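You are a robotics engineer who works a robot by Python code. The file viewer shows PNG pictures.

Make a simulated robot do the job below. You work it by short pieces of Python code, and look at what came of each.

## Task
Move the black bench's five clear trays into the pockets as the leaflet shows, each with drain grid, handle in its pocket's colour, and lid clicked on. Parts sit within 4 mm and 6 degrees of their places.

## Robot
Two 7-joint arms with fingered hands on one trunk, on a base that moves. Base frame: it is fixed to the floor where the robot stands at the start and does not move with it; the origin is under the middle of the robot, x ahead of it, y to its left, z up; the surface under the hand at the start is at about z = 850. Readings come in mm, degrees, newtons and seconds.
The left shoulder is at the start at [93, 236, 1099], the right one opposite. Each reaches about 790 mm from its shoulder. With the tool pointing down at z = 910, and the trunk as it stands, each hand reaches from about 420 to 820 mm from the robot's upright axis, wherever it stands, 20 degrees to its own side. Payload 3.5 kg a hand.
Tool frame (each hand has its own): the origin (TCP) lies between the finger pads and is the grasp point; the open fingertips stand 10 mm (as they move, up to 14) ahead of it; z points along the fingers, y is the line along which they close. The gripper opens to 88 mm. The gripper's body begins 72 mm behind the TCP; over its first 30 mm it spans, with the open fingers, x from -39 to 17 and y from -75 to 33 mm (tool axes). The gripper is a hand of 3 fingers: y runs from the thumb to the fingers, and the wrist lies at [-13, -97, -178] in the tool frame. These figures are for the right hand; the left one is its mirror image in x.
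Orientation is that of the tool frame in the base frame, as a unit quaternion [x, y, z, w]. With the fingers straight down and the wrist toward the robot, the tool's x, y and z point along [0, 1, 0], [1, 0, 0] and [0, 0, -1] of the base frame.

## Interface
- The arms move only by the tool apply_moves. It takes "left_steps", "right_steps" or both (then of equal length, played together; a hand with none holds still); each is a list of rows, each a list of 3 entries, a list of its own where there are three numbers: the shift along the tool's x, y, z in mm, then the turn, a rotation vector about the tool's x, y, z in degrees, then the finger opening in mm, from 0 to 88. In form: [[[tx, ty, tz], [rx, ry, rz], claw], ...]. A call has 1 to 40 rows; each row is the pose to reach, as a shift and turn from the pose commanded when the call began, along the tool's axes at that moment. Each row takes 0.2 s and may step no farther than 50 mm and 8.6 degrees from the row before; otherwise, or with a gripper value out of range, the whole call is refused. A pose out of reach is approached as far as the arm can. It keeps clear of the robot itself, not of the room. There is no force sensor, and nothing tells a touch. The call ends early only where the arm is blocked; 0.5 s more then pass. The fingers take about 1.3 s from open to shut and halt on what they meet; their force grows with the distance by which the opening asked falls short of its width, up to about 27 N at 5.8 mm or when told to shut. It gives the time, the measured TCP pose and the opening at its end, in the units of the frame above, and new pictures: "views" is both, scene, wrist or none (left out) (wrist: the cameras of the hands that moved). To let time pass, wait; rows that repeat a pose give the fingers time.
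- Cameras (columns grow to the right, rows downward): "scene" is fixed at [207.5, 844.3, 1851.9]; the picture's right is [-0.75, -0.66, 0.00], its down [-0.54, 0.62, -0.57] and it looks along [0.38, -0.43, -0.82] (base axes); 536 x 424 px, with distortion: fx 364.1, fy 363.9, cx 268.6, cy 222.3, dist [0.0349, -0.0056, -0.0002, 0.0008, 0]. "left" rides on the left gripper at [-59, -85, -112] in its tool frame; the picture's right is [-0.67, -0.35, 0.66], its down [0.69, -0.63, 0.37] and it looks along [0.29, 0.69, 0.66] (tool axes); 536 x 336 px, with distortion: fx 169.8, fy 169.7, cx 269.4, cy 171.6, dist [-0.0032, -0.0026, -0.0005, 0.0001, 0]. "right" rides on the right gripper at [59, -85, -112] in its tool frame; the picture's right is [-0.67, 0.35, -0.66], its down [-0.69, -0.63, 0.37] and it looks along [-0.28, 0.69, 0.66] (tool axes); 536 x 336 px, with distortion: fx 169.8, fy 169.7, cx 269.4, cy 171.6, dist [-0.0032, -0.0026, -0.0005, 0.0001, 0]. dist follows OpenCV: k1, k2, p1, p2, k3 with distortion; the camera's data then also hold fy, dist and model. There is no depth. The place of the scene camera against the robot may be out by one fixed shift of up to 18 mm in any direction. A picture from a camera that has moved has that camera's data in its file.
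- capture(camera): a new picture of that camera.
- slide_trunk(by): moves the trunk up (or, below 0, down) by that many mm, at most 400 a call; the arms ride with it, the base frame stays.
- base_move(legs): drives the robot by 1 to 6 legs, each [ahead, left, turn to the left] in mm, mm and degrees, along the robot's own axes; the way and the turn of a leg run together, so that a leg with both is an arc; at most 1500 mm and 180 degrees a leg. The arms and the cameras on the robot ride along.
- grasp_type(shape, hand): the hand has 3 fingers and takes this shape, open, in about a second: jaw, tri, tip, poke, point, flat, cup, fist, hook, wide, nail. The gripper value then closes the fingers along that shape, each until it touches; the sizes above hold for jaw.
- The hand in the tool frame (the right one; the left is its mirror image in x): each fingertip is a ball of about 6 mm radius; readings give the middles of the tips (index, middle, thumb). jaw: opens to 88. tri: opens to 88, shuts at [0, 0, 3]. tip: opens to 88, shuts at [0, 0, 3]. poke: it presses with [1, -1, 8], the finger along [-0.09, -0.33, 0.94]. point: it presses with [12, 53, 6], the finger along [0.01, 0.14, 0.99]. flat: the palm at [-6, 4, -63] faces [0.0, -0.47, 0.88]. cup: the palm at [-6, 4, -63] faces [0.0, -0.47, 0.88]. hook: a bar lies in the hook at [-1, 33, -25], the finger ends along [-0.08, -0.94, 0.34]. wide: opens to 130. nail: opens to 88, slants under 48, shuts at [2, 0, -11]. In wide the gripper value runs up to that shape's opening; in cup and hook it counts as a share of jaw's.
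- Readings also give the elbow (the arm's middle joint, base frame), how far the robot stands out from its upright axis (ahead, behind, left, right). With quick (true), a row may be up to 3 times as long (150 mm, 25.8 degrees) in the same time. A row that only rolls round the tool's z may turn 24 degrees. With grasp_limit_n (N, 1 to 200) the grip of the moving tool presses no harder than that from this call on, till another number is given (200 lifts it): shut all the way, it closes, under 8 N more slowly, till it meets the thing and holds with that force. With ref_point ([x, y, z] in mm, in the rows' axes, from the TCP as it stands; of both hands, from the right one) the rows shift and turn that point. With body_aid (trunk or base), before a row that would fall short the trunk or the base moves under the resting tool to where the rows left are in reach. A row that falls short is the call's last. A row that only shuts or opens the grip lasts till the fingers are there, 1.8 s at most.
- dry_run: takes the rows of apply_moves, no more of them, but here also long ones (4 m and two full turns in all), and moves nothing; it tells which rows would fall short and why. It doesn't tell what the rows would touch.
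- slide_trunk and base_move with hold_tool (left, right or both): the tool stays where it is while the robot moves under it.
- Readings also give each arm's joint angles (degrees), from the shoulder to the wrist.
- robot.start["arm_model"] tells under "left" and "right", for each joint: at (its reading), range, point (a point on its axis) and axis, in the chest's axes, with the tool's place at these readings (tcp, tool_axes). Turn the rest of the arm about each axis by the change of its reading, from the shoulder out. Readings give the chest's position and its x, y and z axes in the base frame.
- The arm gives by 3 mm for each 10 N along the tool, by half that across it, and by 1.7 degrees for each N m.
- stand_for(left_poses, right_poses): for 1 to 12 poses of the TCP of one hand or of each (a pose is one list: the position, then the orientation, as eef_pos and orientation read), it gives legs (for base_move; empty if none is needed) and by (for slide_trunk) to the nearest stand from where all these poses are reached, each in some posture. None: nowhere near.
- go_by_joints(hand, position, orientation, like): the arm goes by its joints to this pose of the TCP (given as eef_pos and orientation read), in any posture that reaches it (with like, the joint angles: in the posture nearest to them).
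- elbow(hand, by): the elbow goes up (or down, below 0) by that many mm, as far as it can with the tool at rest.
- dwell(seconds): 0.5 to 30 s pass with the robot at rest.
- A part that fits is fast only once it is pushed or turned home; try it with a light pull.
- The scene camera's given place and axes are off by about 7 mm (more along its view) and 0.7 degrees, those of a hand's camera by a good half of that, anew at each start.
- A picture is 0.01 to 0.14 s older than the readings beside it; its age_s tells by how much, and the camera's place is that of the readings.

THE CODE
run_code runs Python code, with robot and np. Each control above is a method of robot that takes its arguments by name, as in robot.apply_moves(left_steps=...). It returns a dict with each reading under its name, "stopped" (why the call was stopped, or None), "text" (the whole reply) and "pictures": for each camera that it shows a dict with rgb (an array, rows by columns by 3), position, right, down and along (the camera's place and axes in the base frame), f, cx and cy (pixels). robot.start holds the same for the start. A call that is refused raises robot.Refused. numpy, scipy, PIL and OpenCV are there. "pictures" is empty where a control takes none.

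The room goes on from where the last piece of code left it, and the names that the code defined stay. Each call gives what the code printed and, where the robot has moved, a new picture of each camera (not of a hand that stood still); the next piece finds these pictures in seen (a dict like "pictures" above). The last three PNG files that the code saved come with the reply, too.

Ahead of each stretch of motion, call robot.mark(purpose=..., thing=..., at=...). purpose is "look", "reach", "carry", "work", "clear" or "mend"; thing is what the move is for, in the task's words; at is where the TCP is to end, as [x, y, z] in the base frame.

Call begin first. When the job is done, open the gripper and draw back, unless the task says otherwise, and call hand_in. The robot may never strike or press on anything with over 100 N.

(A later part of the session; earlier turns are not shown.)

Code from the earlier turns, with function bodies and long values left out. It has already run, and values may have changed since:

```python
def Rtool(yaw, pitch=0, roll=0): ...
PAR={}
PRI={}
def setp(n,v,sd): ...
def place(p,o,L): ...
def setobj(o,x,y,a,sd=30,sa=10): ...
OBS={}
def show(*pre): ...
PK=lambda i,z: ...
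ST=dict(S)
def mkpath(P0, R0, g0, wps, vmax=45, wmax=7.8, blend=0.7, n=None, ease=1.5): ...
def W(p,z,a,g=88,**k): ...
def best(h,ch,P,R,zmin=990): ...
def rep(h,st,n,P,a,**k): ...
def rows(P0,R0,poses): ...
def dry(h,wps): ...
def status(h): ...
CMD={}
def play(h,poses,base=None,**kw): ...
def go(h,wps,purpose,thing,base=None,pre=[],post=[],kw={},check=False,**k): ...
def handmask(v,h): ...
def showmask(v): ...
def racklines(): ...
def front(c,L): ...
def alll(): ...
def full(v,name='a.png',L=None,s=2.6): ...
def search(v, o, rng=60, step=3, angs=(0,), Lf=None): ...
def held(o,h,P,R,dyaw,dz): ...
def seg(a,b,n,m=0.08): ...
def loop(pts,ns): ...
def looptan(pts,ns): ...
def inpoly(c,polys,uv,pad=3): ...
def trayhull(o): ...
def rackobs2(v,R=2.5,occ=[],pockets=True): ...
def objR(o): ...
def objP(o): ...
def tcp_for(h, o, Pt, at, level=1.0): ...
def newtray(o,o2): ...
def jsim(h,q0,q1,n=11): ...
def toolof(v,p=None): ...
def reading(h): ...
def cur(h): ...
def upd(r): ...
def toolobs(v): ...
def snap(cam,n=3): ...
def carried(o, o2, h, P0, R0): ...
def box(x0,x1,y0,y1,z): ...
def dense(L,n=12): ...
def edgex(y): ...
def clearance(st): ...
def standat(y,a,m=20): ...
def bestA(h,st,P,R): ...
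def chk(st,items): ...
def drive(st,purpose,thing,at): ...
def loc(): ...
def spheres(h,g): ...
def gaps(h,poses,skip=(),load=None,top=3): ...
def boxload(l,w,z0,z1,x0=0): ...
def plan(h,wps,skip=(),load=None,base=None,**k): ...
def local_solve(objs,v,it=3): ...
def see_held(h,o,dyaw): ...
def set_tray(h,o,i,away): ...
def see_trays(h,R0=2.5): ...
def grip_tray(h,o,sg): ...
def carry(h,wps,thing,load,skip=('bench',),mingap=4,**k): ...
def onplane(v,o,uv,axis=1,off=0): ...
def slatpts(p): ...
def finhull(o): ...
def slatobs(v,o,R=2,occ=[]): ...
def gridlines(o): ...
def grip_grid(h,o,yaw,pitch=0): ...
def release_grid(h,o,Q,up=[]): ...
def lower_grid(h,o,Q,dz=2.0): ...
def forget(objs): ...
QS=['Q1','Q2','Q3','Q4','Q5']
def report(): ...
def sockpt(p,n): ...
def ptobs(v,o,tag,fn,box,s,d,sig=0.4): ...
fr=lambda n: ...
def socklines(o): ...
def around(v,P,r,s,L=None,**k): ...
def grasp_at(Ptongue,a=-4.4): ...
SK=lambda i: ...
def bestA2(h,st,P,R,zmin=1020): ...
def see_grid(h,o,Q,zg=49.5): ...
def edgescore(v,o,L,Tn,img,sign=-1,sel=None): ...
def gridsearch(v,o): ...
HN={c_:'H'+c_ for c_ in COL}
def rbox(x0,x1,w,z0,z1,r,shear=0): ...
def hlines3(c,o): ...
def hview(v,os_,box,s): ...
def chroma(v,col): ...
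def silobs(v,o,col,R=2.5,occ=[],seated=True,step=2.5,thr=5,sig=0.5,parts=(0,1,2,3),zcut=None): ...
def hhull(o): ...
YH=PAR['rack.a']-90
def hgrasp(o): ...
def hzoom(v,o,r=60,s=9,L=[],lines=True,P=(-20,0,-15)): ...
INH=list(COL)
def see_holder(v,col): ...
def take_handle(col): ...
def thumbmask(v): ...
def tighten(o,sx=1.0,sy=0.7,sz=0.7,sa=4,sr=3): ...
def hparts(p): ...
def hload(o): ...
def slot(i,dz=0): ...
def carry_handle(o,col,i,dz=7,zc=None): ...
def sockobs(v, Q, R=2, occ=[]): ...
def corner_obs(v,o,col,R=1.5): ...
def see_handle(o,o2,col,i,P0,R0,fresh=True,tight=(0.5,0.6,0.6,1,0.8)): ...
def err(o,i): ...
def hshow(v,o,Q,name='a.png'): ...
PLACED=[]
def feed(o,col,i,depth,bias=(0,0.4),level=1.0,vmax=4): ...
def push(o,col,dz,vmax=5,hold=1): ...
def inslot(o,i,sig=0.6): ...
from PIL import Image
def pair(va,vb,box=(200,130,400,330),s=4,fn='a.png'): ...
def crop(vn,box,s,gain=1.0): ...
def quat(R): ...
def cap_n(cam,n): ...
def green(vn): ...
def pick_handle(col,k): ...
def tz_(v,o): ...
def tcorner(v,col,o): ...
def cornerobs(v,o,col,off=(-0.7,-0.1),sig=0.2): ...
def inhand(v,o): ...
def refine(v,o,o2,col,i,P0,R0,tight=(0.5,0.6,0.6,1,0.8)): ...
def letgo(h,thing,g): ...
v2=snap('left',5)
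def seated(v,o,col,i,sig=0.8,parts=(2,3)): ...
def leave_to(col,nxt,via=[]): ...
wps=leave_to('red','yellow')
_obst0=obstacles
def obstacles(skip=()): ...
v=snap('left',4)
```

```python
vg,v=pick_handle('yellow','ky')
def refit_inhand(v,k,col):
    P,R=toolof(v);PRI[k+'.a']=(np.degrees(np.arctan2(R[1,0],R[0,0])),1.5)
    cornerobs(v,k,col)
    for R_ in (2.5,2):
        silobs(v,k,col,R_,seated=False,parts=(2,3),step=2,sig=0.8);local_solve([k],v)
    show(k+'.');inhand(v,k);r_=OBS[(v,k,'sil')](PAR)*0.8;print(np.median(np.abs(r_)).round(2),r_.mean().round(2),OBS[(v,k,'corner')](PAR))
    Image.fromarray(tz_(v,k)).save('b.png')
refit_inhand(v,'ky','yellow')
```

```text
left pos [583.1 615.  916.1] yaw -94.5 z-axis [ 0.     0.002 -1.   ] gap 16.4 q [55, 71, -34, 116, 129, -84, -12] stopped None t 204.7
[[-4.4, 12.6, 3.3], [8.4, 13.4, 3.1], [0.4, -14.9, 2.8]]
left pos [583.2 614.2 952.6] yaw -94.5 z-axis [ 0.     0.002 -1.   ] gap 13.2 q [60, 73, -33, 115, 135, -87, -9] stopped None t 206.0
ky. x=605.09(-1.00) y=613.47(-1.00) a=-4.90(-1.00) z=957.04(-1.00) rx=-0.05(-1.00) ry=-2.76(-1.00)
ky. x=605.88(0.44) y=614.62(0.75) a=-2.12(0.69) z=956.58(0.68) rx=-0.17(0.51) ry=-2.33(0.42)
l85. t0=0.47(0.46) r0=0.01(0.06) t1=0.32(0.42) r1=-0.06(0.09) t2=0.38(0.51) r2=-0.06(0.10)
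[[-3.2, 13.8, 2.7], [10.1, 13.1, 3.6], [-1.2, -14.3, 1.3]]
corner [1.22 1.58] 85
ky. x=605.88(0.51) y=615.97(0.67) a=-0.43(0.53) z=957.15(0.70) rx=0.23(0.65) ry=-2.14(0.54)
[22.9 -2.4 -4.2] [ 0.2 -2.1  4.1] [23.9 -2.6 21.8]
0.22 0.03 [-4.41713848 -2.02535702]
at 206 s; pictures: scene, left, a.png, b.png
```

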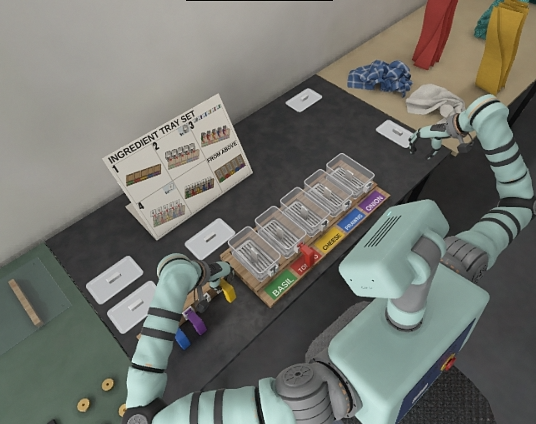

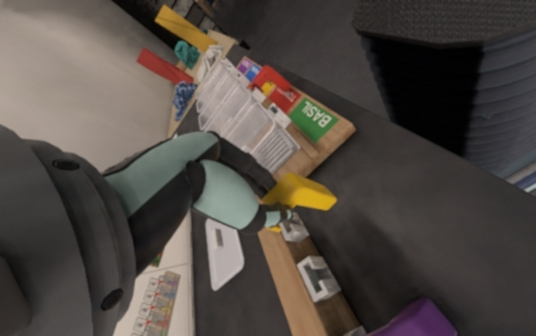

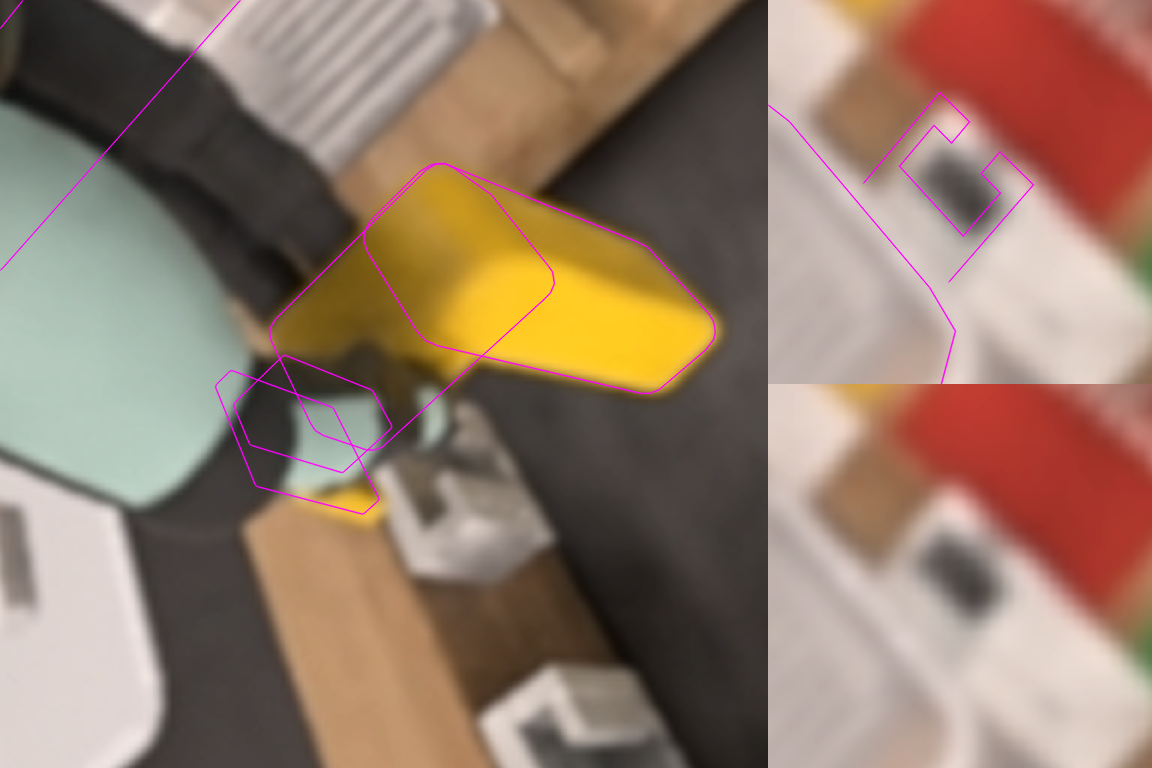

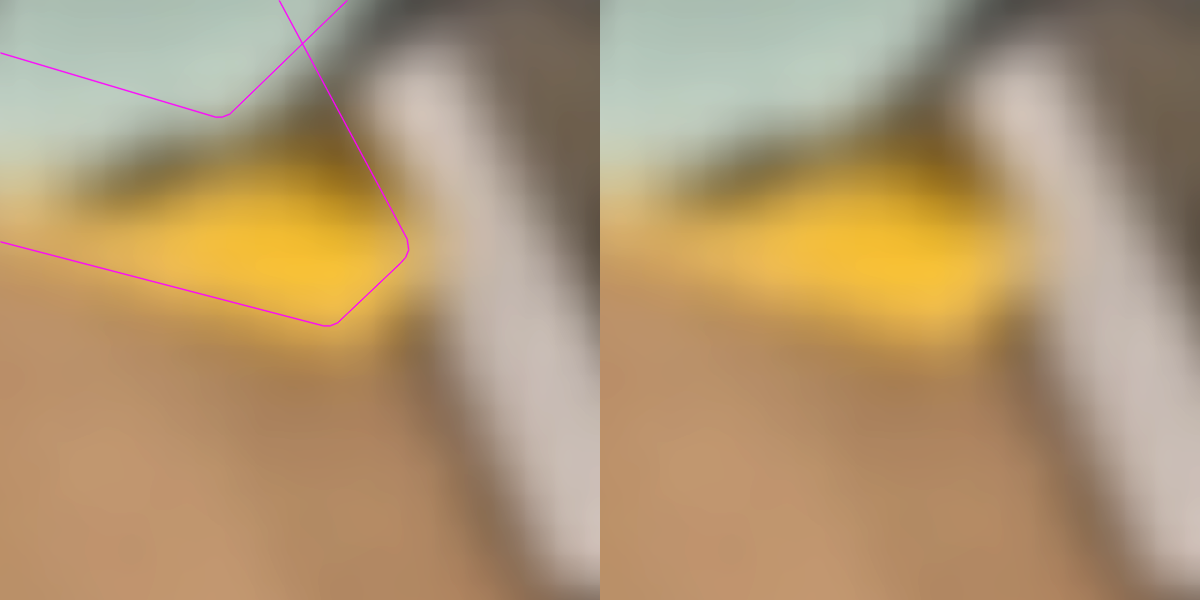

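```python
PRI['ky.a']=(-1.5,1.2);cornerobs(v,'ky','yellow',off=(0.3,0.4))
for R_ in (2.5,2):
    silobs(v,'ky','yellow',R_,seated=False,parts=(2,3),step=2,sig=0.8);local_solve(['ky'],v)
inhand(v,'ky');print(OBS[(v,'ky','corner')](PAR))
def carry_handle(o,col,i,dz=7,zc=1006):
    P0,R0=cur('left');Pe,Re=tcp_for('left',o,slot(i,dz),PAR[f'Q{i}.a'])
    wps=[(P0+[-12,0,20],R0,0),(np.r_[P0[0]-60,P0[1]-50,zc-6],Re,0),(np.r_[Pe[0]+2,Pe[1]+85,zc+6],Re,0),(Pe+[-2,14,28],Re,0),(Pe,Re,0)]
    ps=plan('left',wps,load=hload(o),skip=('bench','holder'));g=gaps('left',ps,('bench','holder'),hload(o),top=5);print(g);assert g[0][1][0]>2 and all(d[0]>8 for n,d in g if n in PLACED)
    go('left',wps,'carry',col+' handle',check=True);print(ST['left_elbow'],ST['left_fingertips'])
    return P0,R0
P0_,R0_=carry_handle('ky','yellow',3)
v=see_handle('ky','ky2','yellow',3,P0_,R0_)
def refine(v,o,o2,col,i,P0,R0,tight=(0.5,0.6,0.6,1,0.8),off=(-0.7,-0.1)):
    carried(o,o2,'left',P0,R0);tighten(o2,*tight);cornerobs(v,o2,col,off)
    silobs(v,o2,col,2,seated=False,parts=(2,3),step=2,thr=4,sig=1.5);local_solve([o2],v)
    show(o2+'.');err(o2,i);inhand(v,o2)
refine(v,'ky','ky2','yellow',3,P0_,R0_,off=(0.3,0.4));hshow(v,'ky2','Q3')
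```

```text
corner [0.17 0.35] 85
[22.9 -2.1 -4. ] [ 0.3 -2.2  4. ] [23.9 -2.3 22. ]
[-0.32568702 -0.57944276]
11 rows every row is in reach [('Q3s', (np.float64(2.6), 10, 18)), ('Q3', (np.float64(5.6), 10, 31)), ('J2', (np.float64(18.8), 6, 74))]
[('Q3s', (np.float64(2.6), 10, 18)), ('Q3', (np.float64(5.6), 10, 31)), ('J2', (np.float64(18.8), 6, 74)), ('rack', (np.float64(28.4), 10, 70)), ('Q1s', (np.float64(29.2), 3, 74))]
left pos [484.2 260.7 963. ] yaw -97.6 z-axis [-0.04  -0.001 -0.999] gap 13.2 q [96, 18, -60, 92, 106, -78, 25] stopped None t 208.7
[536.7, 634.6, 1075.9] [[-6.2, 12.2, 2.6], [10.1, 13.1, 3.6], [1.0, -15.6, 1.6]]
ky2. x=507.75(-1.00) y=259.27(-1.00) a=-3.53(-1.00) z=965.74(-1.00) rx=-0.01(-1.00) ry=0.19(-1.00)
ky2. x=507.75(0.24) y=259.17(0.41) a=-5.96(0.54) z=965.77(0.41) rx=1.18(0.43) ry=0.51(0.33)
Q3. x=587.00(0.30) y=254.88(0.25) a=-3.95(0.23) z=871.22(0.22)
l86. t0=0.41(0.31) r0=-0.05(0.07) t1=0.12(0.28) r1=-0.09(0.06) t2=-0.51(0.19) r2=0.03(0.06)
tongue foot rel. slot mouth [ 1.79 -0.64  7.19] yaw -2.0
corner [-0.61 -1.06] 71
ky2. x=507.54(0.34) y=258.62(0.40) a=-6.05(0.69) z=965.67(0.47) rx=-0.43(0.67) ry=-0.16(0.52)
tongue foot rel. slot mouth [ 1.9  -1.94  7.08] yaw -2.1
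[22.8 -1.4 -3.9] [-0.  -2.5  1.5] [24.  -1.4 22.1]
at 209 s; pictures: scene, left, a.png
```

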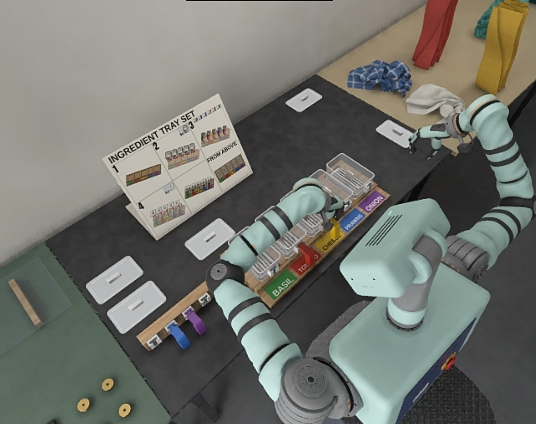

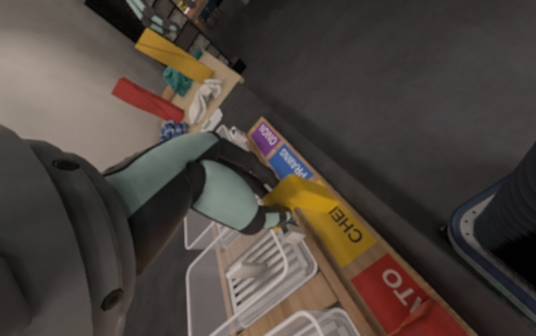

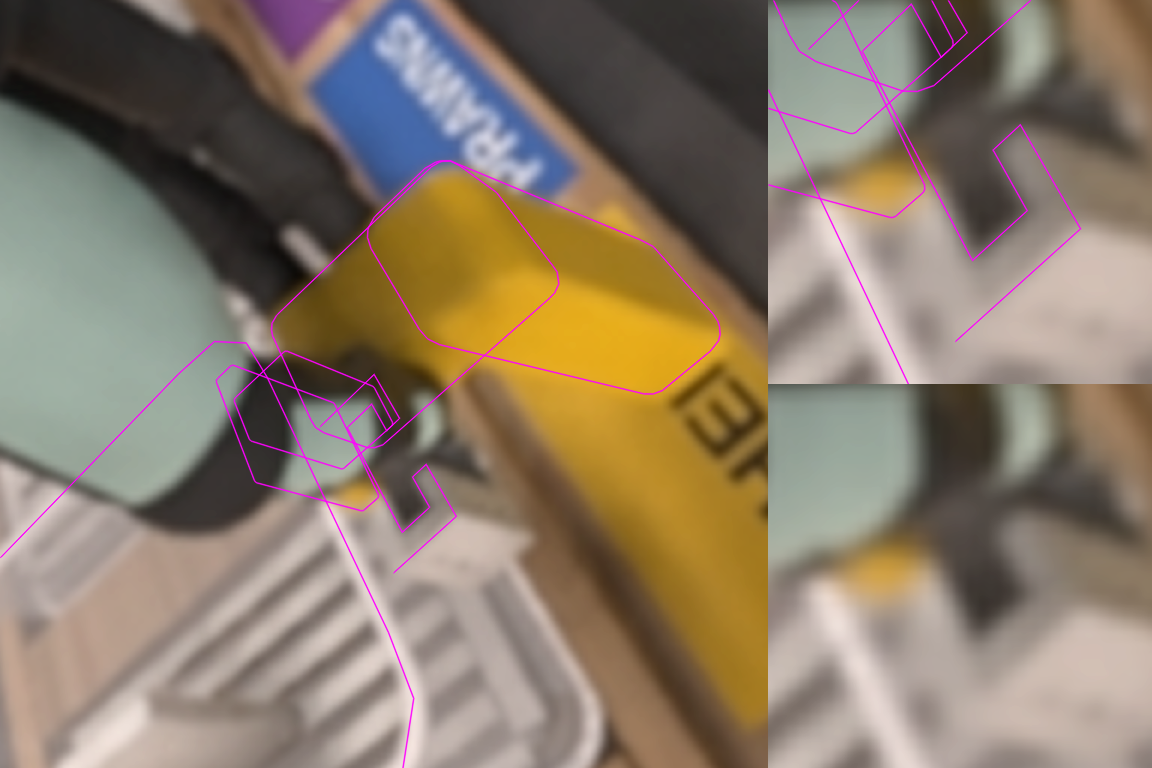

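```python
refine(v,'ky','ky2','yellow',3,P0_,R0_,tight=(0.7,1.0,0.6,2,0.8),off=(-0.3,0.1))
P0_,R0_=feed('ky2','yellow',3,5,bias=(0,0.0))
v=see_handle('ky2','ky3','yellow',3,P0_,R0_,tight=(0.6,0.6,1,1,0.8))
```

```text
corner [-0.61 -1.06] 71
ky2. x=507.67(0.38) y=258.46(0.41) a=-7.37(0.75) z=965.84(0.47) rx=-0.31(0.68) ry=0.22(0.56)
tongue foot rel. slot mouth [ 1.87 -2.03  7.26] yaw -3.4
[23.  -1.3 -4.1] [ 0.1 -2.1  0.1] [23.9 -1.3 21.9]
left pos [481.6 261.5 951.3] yaw -94.2 z-axis [-0.042 -0.002 -0.999] gap 12.8 q [95, 18, -61, 95, 102, -76, 30] stopped None t 210.0
aim [482.7 260.8 950.3] [[-6.2, 12.2, 2.6], [10.1, 13.1, 3.6], [1.0, -15.6, 1.6]]
ky3. x=505.61(-1.00) y=261.20(-1.00) a=-4.07(-1.00) z=954.33(-1.00) rx=-0.18(-1.00) ry=0.33(-1.00)
ky3. x=505.62(0.26) y=260.61(0.44) a=-4.75(0.53) z=954.22(0.48) rx=0.61(0.43) ry=-0.48(0.33)
Q3. x=586.70(0.37) y=254.77(0.24) a=-4.11(0.22) z=871.18(0.22)
l87. t0=0.22(0.31) r0=0.08(0.07) t1=0.08(0.28) r1=0.00(0.07) t2=0.35(0.19) r2=0.06(0.06)
tongue foot rel. slot mouth [ 0.29  0.28 -4.32] yaw -0.6
at 210 s; pictures: scene, left, a.png
```

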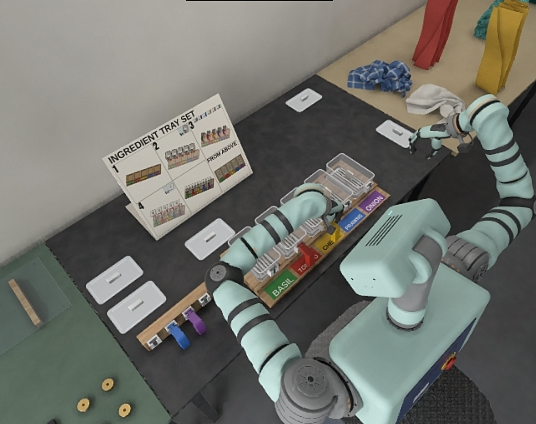

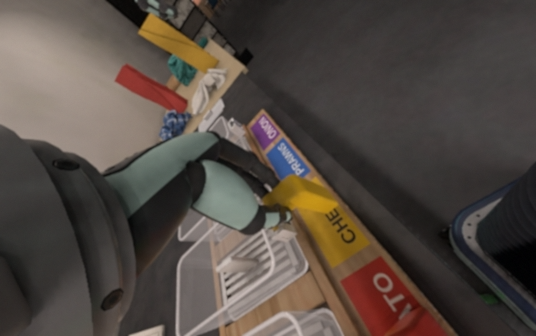

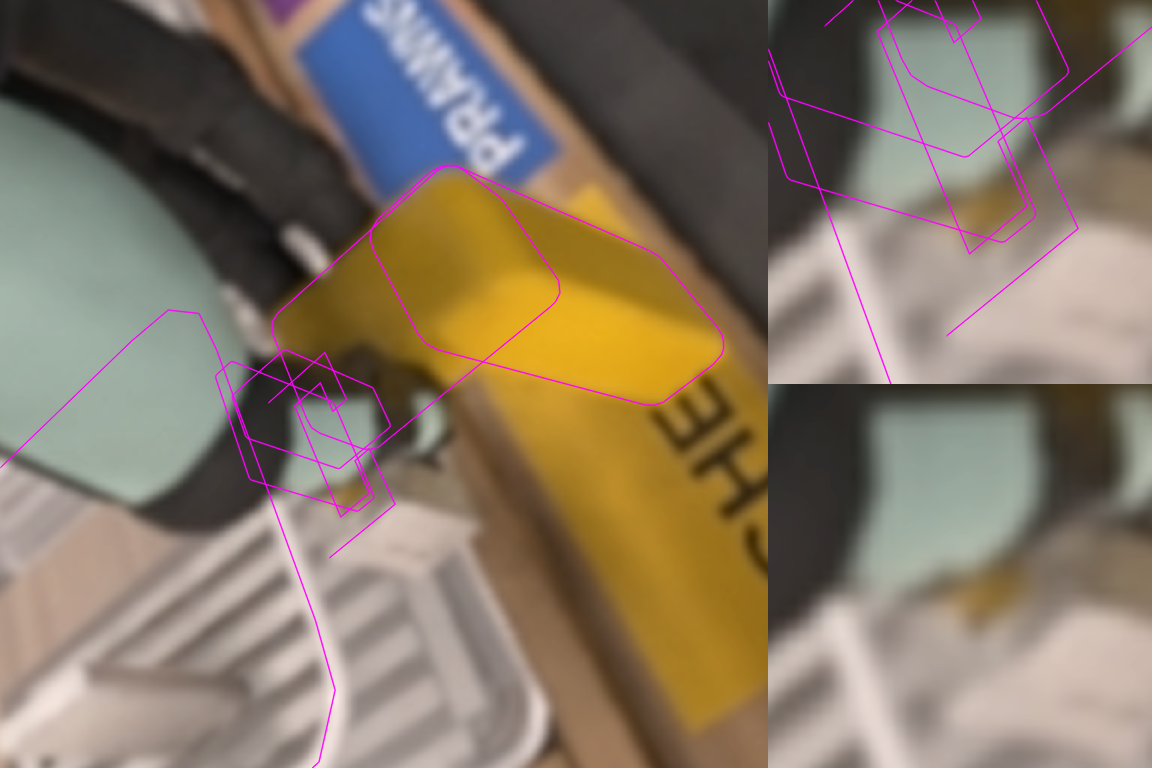

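```python
P0_,R0_=push('ky3','yellow',18.2,vmax=7,hold=1)
v1=snap('left',4);print(toolof(v1)[0].round(1));pair(v,v1)
```

```text
left pos [483.3 259.5 934.2] yaw -94.2 z-axis [-0.042 -0.002 -0.999] gap 12.8 q [93, 18, -62, 95, 100, -75, 29] stopped None t 211.1
aim [482.7 260.8 932.1] [[-6.2, 12.2, 2.6], [10.1, 13.1, 3.6], [1.0, -15.6, 1.6]]
[481.7 260.  932.8]
at 211 s; pictures: scene, left, a.png
```

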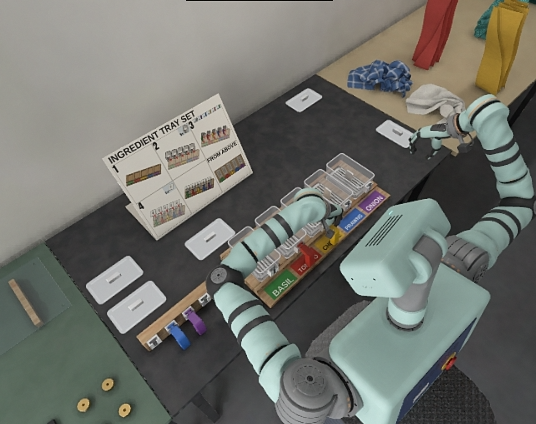

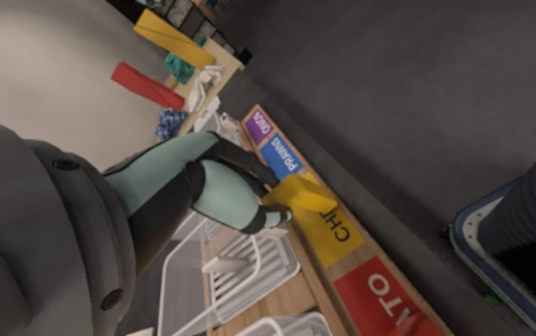

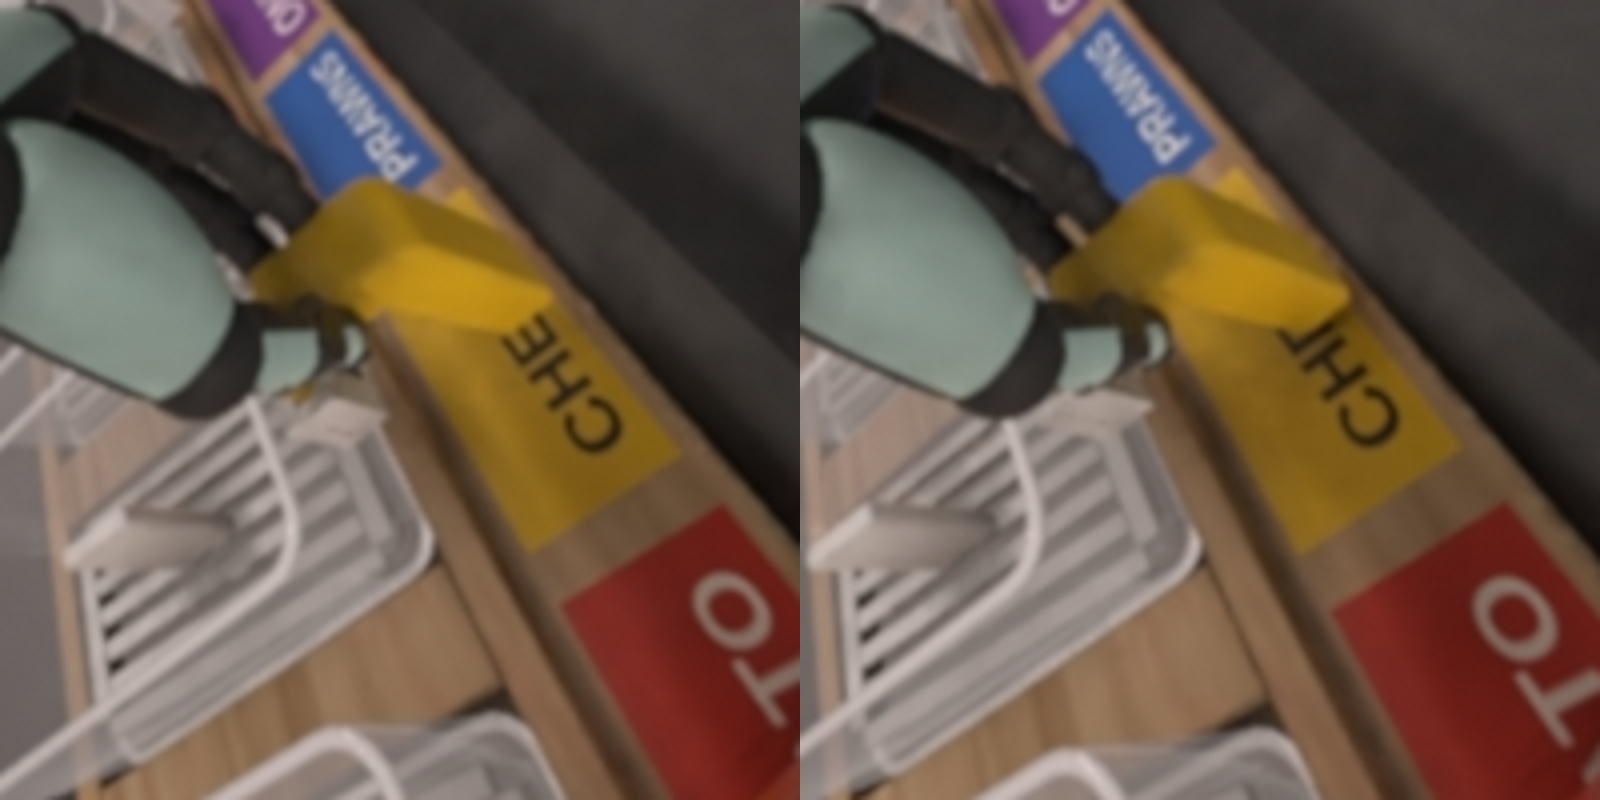

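```python
letgo('left','yellow handle',40)
v2=snap('left',5);thumbmask(v2);seated(v2,'J3','yellow',3)
assert abs(PAR['J3.z']-937.4)<2 and len(OBS[(v2,'J3','sil')](PAR))>20
PLACED.append('J3')
wps=leave_to('yellow','blue',via=[W((520,520),995,YH,40)])
g=gaps('left',mkpath(*CMD['left'],40,wps,vmax=40));assert g[0][1][0]>3
go('left',wps,'reach','blue handle',base=CMD['left'],vmax=40,check=True)
v=snap('left',4);see_holder(v,'blue');hshow(v,'Hblue','Q3','b.png');print(ST['left_elbow'])
```

```text
left pos [481.  260.8 932.8] yaw -94.2 z-axis [-0.042 -0.002 -0.999] gap 37.7 q [93, 18, -62, 95, 100, -75, 29] stopped None t 212.5
[[-4.8, 25.8, 3.9], [9.5, 25.5, 4.5], [0.8, -27.3, 4.1]]
J3. x=504.90(0.41) y=260.50(0.46) a=-3.76(0.77) z=935.87(0.71) rx=0.08(0.82) ry=-1.76(0.54)
tongue foot rel. slot mouth [  0.16  -0.1  -22.67] yaw 0.4
17 rows every row is in reach [('Q3s', (np.float64(7.2), 0, 4)), ('J3', (np.float64(7.7), 0, 8)), ('holder', (np.float64(12.1), 16, 0))]
left pos [596.3 780.5 938.7] yaw -94.2 z-axis [-0.004  0.    -1.   ] gap 38.3 q [39, 94, -24, 102, 155, -90, -42] stopped None t 216.4
Hblue. x=618.54(0.34) y=777.79(0.39) a=-6.04(0.63) z=919.25(0.36) rx=-0.49(0.37) ry=-1.76(0.43)
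l90. t0=0.03(0.40) r0=-0.19(0.06) t1=0.24(0.29) r1=-0.01(0.09) t2=1.56(0.41) r2=-0.12(0.09)
43 0.48
[350.5, 994.1, 1113.2]
at 216 s; pictures: scene, left, a.png, b.png
```

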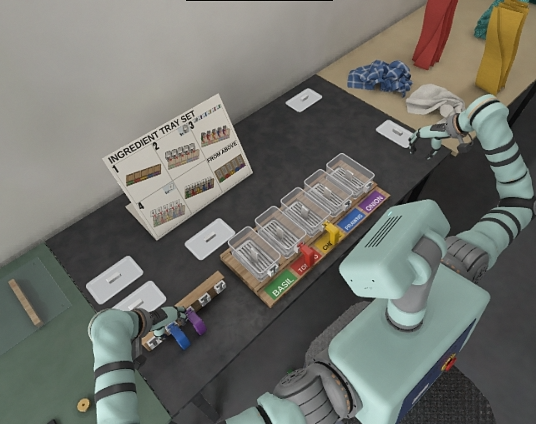

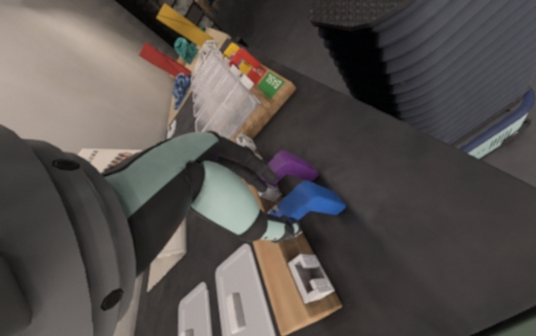

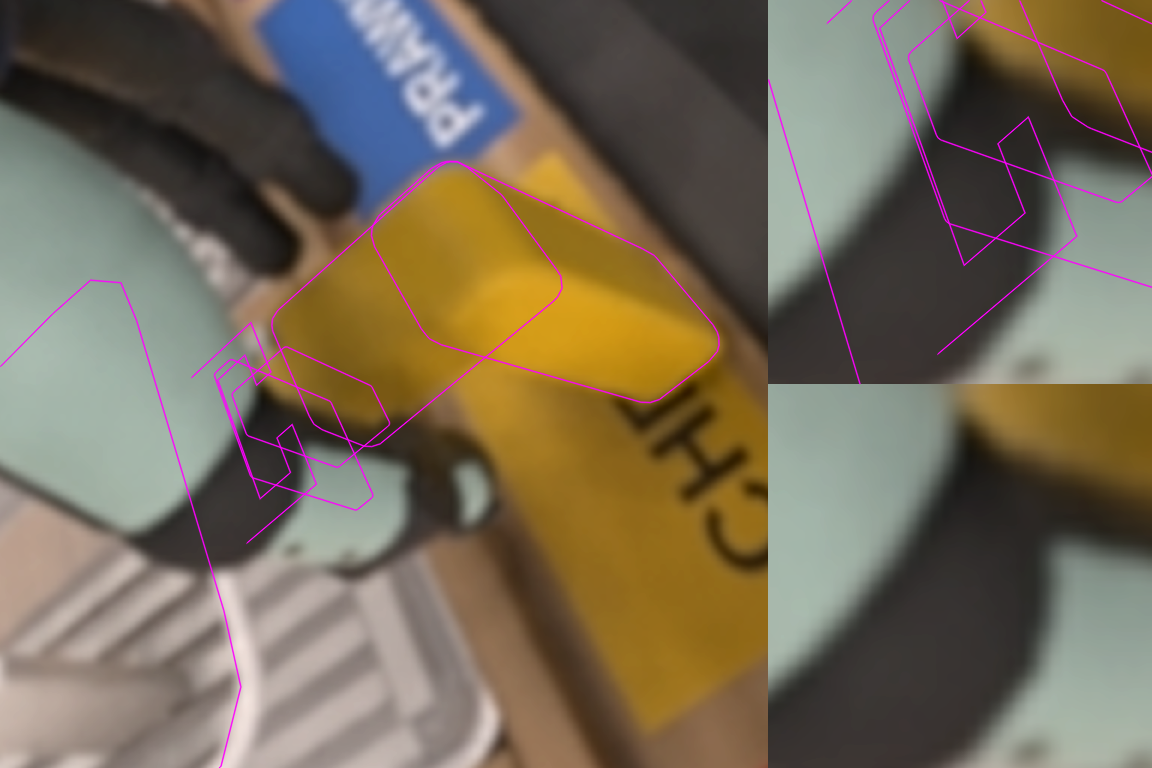

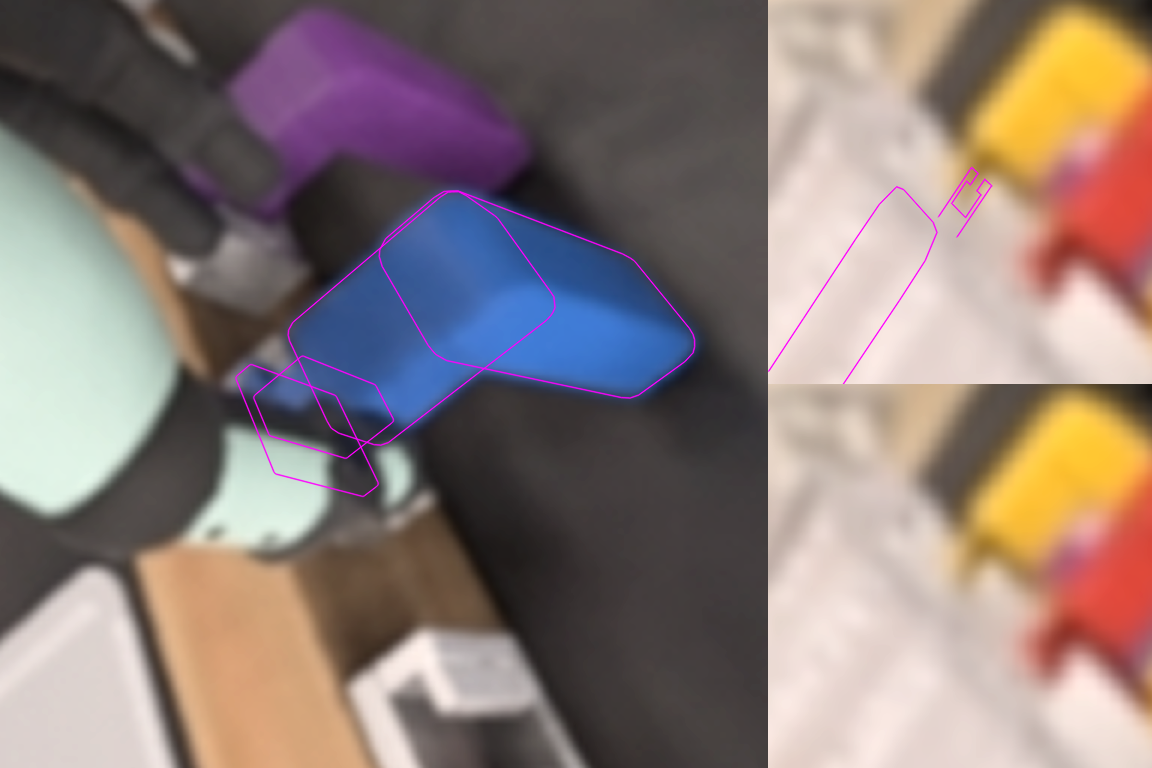

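```python
vg,v=pick_handle('blue','kb')
def refit_inhand(v,k,col):
    P,R=toolof(v);PRI[k+'.a']=(np.degrees(np.arctan2(R[1,0],R[0,0])),2)
    N,d,e,pk=tcorner(v,col,k);t=np.clip((d[0]+0.22*0-(N[0]@[274,229.5]))/2,0,1);print('exposure',t)
    cornerobs(v,k,col,off=(-0.7+0.9*t,-0.1+0.4*t))
    for R_ in (2.5,2):
        silobs(v,k,col,R_,seated=False,parts=(2,3),step=2,sig=0.8);local_solve([k],v)
    show(k+'.');inhand(v,k);r_=OBS[(v,k,'sil')](PAR)*0.8;print(np.median(np.abs(r_)).round(2),r_.mean().round(2),OBS[(v,k,'corner')](PAR))
    Image.fromarray(tz_(v,k)).save('b.png')
refit_inhand(v,'kb','blue')
```

```text
left pos [594.5 780.7 913.9] yaw -94.2 z-axis [-0.004  0.    -1.   ] gap 14.3 q [36, 92, -24, 103, 152, -87, -45] stopped None t 218.9
[[-5.0, 11.8, 3.2], [10.4, 13.9, 3.8], [0.2, -14.9, 1.5]]
Traceback (most recent call last):
  File "code112", line 1, in <module>
    vg,v=pick_handle('blue','kb')
         ~~~~~~~~~~~^^^^^^^^^^^^^
  File "code97", line 3, in pick_handle
    Pg,Rg=take_handle(col)
          ~~~~~~~~~~~^^^^^
  File "code76", line 13, in take_handle
    tips=np.array(ST['left_fingertips']);print(tips.tolist());assert 27<tips[0,1]-tips[2,1]<42
                                                                     ^^^^^^^^^^^^^^^^^^^^^^^^^
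AssertionError
at 219 s; pictures: scene, left
```

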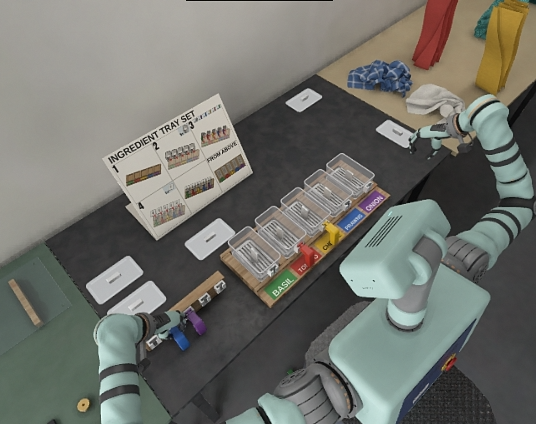

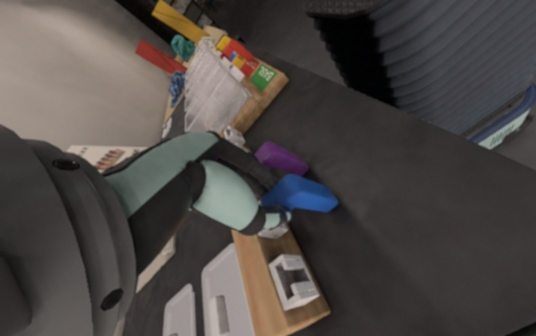

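```python
def lift_handle(col,k):
    Pg,Rg=CMD['left']
    vg=snap('left',4)
    go('left',[(Pg+[0,0,38],Rg,0)],'carry',col+' handle',vmax=10,ease=1,base=CMD['left'])
    INH.remove(col)
    v=snap('left',5);thumbmask(v)
    carried(HN[col],k,'left',*toolof(vg));tighten(k,1.5,1.5,1.0);show(k+'.')
    for R_ in (3,2.5,2):
        rackobs2(v,2.5,[trayhull(t) for t in QS],pockets=False)
        silobs(v,k,col,R_,seated=False,parts=(2,3),step=2);local_solve([k],v)
    show(k+'.',v+'.');hshow(v,k,'Q1');print(ST['left_fingertips']);return vg,v
vg,v=lift_handle('blue','kb');refit_inhand(v,'kb','blue')
```

```text
left pos [595.5 780.2 953.9] yaw -94.2 z-axis [-0.002  0.002 -1.   ] gap 14.4 q [40, 94, -23, 102, 157, -91, -41] stopped None t 220.4
kb. x=619.77(-1.00) y=778.93(-1.00) a=-5.99(-1.00) z=957.61(-1.00) rx=-0.35(-1.00) ry=-1.67(-1.00)
kb. x=619.01(0.63) y=778.60(0.83) a=-10.17(0.83) z=957.62(0.77) rx=-0.69(0.63) ry=0.19(0.64)
l92. t0=-0.04(0.52) r0=-0.03(0.07) t1=-0.26(0.53) r1=-0.01(0.09) t2=-0.03(0.55) r2=0.01(0.13)
[[-5.8, 12.1, 2.4], [8.8, 13.2, 3.9], [0.0, -15.7, 1.8]]
corner [1.09 3.29] 80
kb. x=619.89(0.68) y=779.87(0.73) a=-6.90(0.49) z=957.52(0.78) rx=1.08(0.76) ry=1.18(0.77)
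[24.5 -1.  -4.2] [ 1.   1.  -2.6] [24.  -1.4 21.8]
0.18 -0.08 [ 0.58324572 -5.67762156]
at 220 s; pictures: scene, left, a.png, b.png
```

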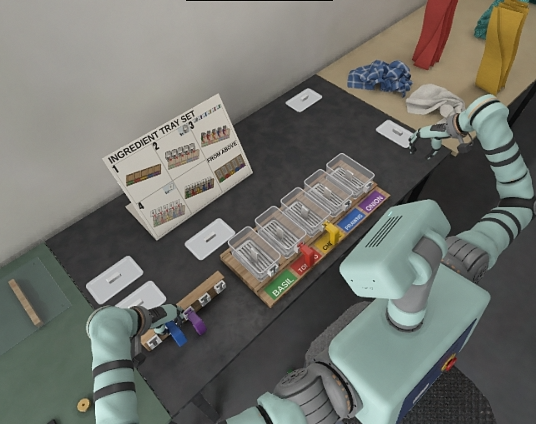

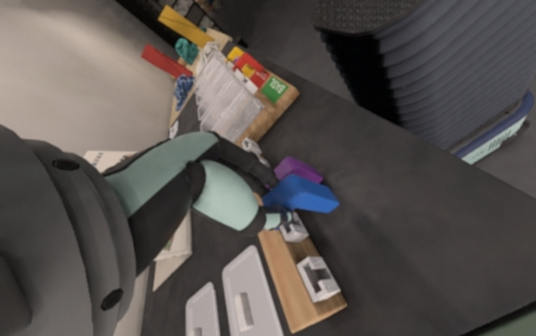

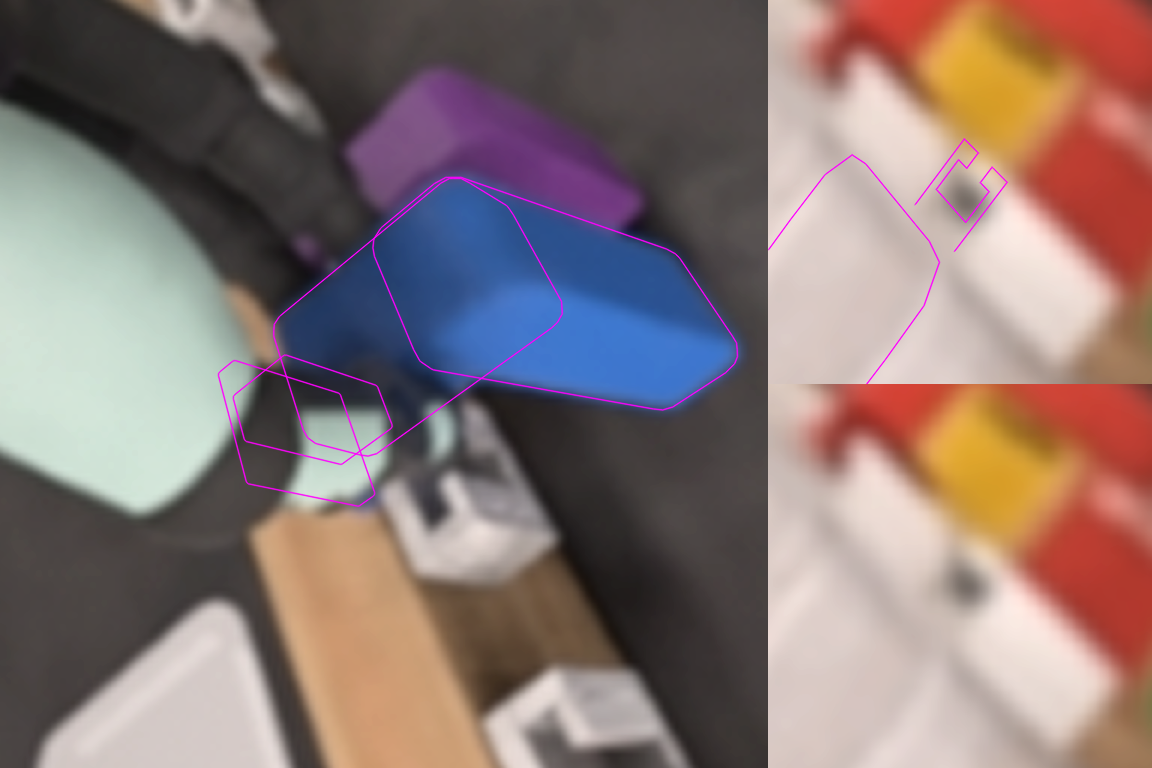

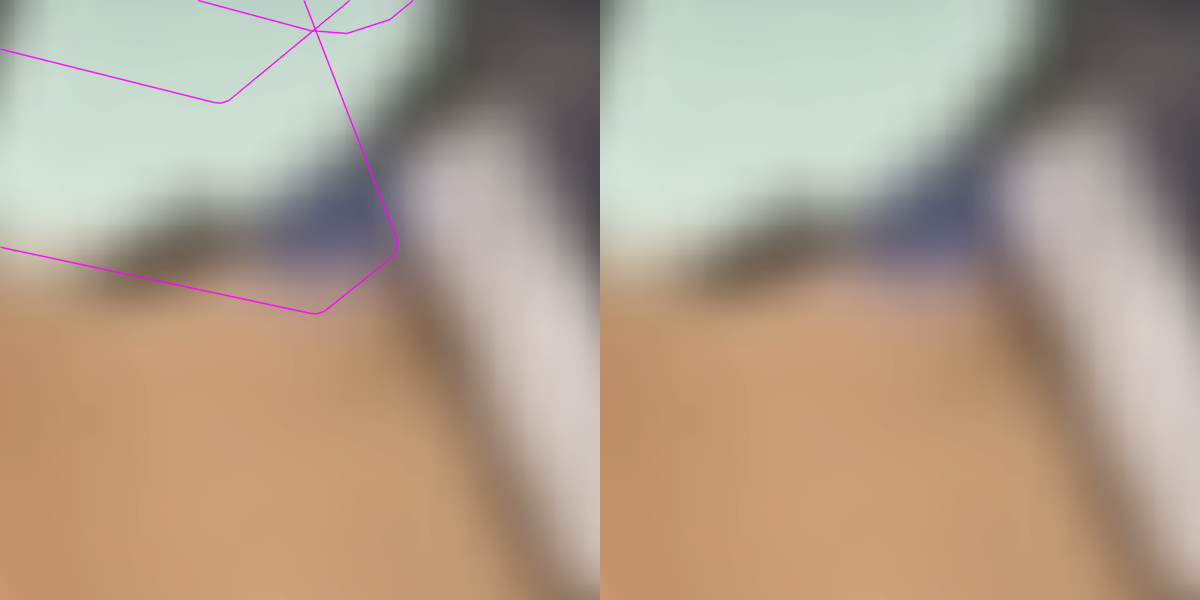

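```python
P0_,R0_=carry_handle('kb','blue',4,zc=1010)
v=see_handle('kb','kb2','blue',4,P0_,R0_)
Image.fromarray(tz_(v,'kb2')).save('b.png');print(tcorner(v,'blue','kb2'));inhand(v,'kb2')
```

```text
18 rows every row is in reach [('Q4s', (np.float64(2.6), 17, 18)), ('Q4', (np.float64(5.6), 17, 27)), ('J2', (np.float64(22.3), 10, 74))]
[('Q4s', (np.float64(2.6), 17, 18)), ('Q4', (np.float64(5.6), 17, 27)), ('J2', (np.float64(22.3), 10, 74)), ('J3', (np.float64(26.3), 13, 78)), ('rack', (np.float64(28.7), 17, 66))]
left pos [468.3 148.3 963.7] yaw -92.1 z-axis [ 0.016 -0.02  -1.   ] gap 13.1 q [105, -1, -62, 68, 98, -72, 26] stopped None t 224.5
[489.4, 538.2, 1101.7] [[-5.8, 12.1, 2.4], [10.3, 12.7, 3.2], [-0.9, -15.6, 1.4]]
kb2. x=493.52(-1.00) y=148.85(-1.00) a=-4.47(-1.00) z=967.44(-1.00) rx=-0.19(-1.00) ry=-0.02(-1.00)
kb2. x=493.46(0.29) y=148.53(0.44) a=-4.60(0.58) z=967.60(0.41) rx=-0.26(0.45) ry=-0.33(0.38)
Q4. x=578.52(0.33) y=143.37(0.22) a=-4.53(0.18) z=871.27(0.22)
l93. t0=-0.15(0.32) r0=0.00(0.08) t1=0.98(0.32) r1=0.01(0.07) t2=-0.06(0.23) r2=0.12(0.06)
tongue foot rel. slot mouth [-3.69 -1.69  8.95] yaw -0.1
(array([[-0.21283435,  0.9770883 ],
       [ 0.62058402,  0.78413996]]), array([166.93408346, 353.21140879]), array([0.03547629, 0.92286379]), np.float64(69.70054710270519))
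[24.4 -0.6 -4.3] [ 0.9  0.7 -2.8] [24.1 -1.1 21.7]
at 224 s; pictures: scene, left, a.png, b.png
```

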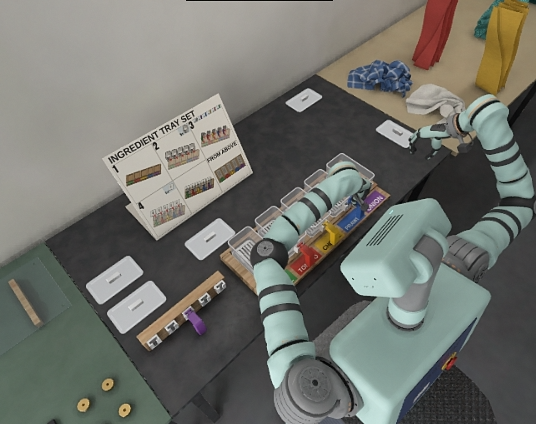

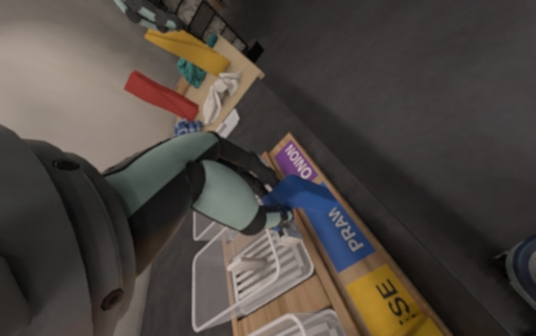

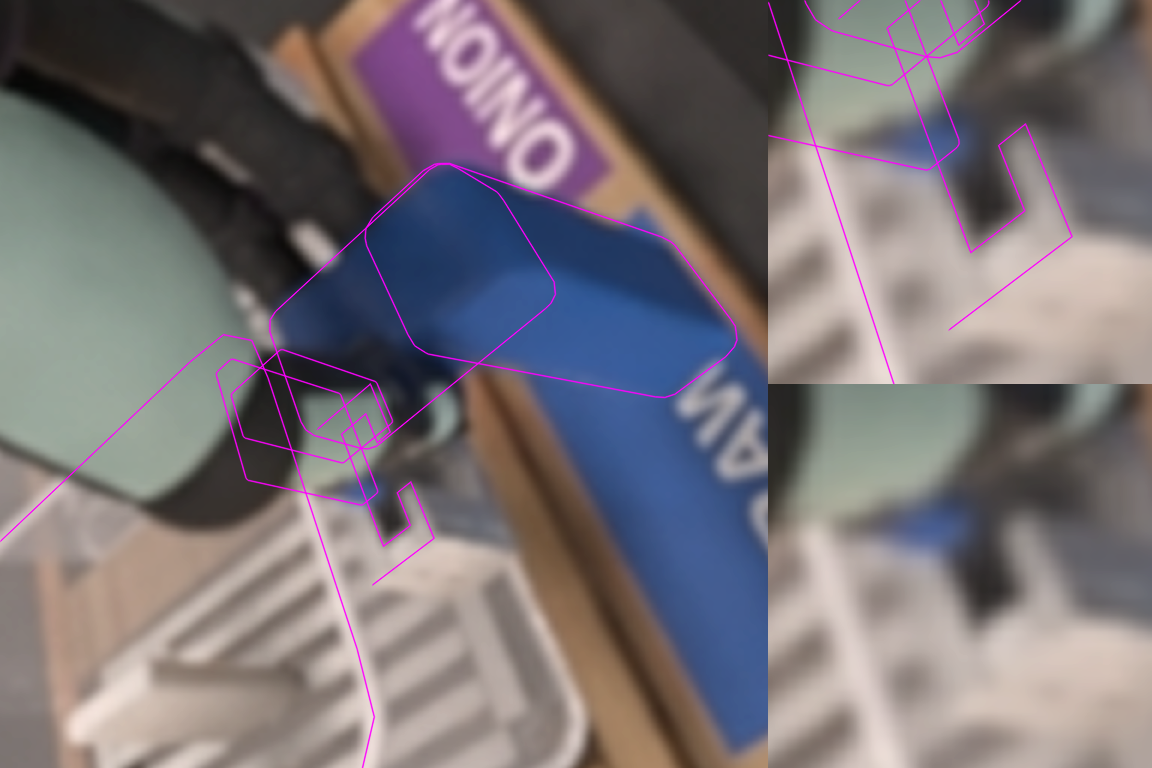

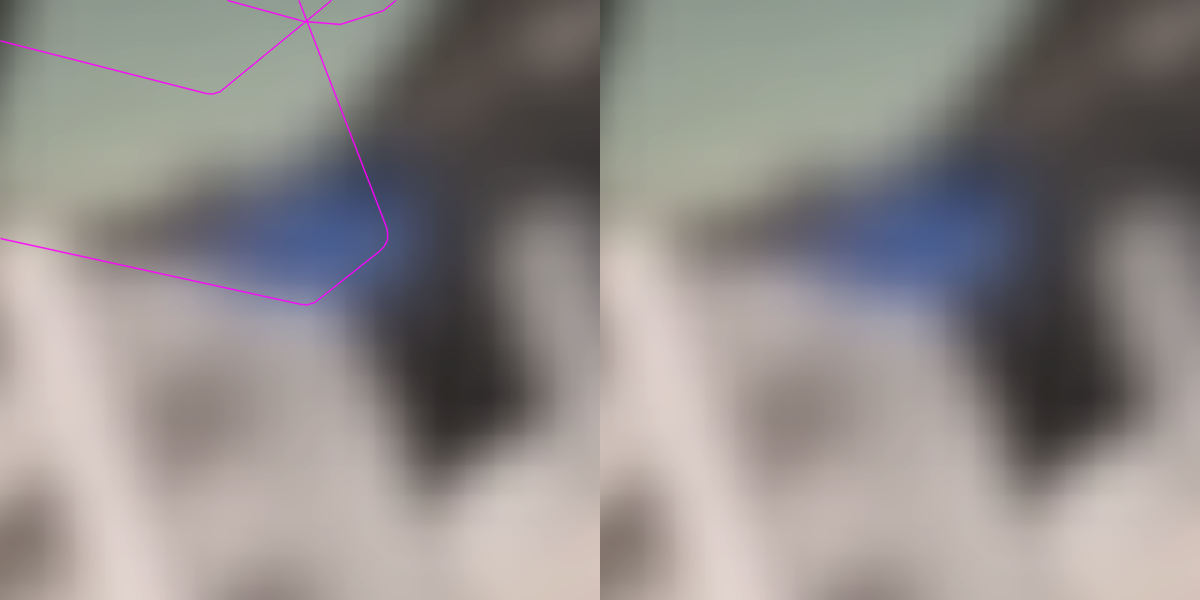

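```python
print(CMD['left'][0],reading('left')[0],cur('left')[0])
refine(v,'kb','kb2','blue',4,P0_,R0_,tight=(0.7,0.8,0.6,1.5,0.8),off=(-0.3,0.4))
P0_,R0_=cur('left');Pe,Re=tcp_for('left','kb2',slot(4,2.5),PAR['Q4.a'])
go('left',[(Pe,Re,0)],'carry','blue handle',vmax=4,wmax=1.5,ease=1,check=True)
v=see_handle('kb2','kb3','blue',4,P0_,R0_);print(CMD['left'][0],reading('left')[0],cur('left')[0])
refine(v,'kb2','kb3','blue',4,P0_,R0_,off=(-0.3,0.4))
```

```text
[473.64172152 148.60978833 961.0287509 ] [468.3 148.3 963.7] [469.1077586  148.57368941 962.86838214]
corner [-0.2   0.49] 70
kb2. x=493.58(0.40) y=148.91(0.39) a=-4.02(0.60) z=967.51(0.46) rx=-0.09(0.62) ry=-0.03(0.58)
tongue foot rel. slot mouth [-3.73 -1.23  8.86] yaw 0.5
[24.5 -1.  -4.3] [ 1.1  1.  -2.2] [24.1 -1.5 21.7]
left pos [472.9 149.1 955.8] yaw -92.4 z-axis [ 0.018 -0.022 -1.   ] gap 13.7 q [104, -2, -62, 68, 98, -72, 24] stopped None t 225.4
kb3. x=498.25(-1.00) y=148.96(-1.00) a=-4.49(-1.00) z=960.05(-1.00) rx=-0.15(-1.00) ry=-0.01(-1.00)
kb3. x=498.70(0.32) y=148.57(0.45) a=-3.65(0.63) z=959.85(0.41) rx=-1.15(0.49) ry=-0.85(0.58)
Q4. x=578.37(0.37) y=143.54(0.22) a=-4.58(0.18) z=871.24(0.22)
l94. t0=-0.44(0.32) r0=-0.07(0.08) t1=0.68(0.31) r1=-0.01(0.07) t2=-0.33(0.21) r2=0.07(0.06)
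tongue foot rel. slot mouth [ 1.93 -1.86  1.26] yaw 0.9
[472.92507818 149.67465649 956.51191595] [472.9 149.1 955.8] [473.72697283 148.83066342 955.48341526]
corner [1.3  1.55] 59
kb3. x=498.66(0.38) y=149.74(0.38) a=-3.45(0.66) z=960.30(0.46) rx=0.83(0.66) ry=-0.06(0.66)
tongue foot rel. slot mouth [1.43 0.2  1.7 ] yaw 1.1
[24.9 -1.9 -4.6] [ 2.1  0.9 -1.2] [24.5 -2.8 21.4]
at 225 s; pictures: scene, left, a.png
```

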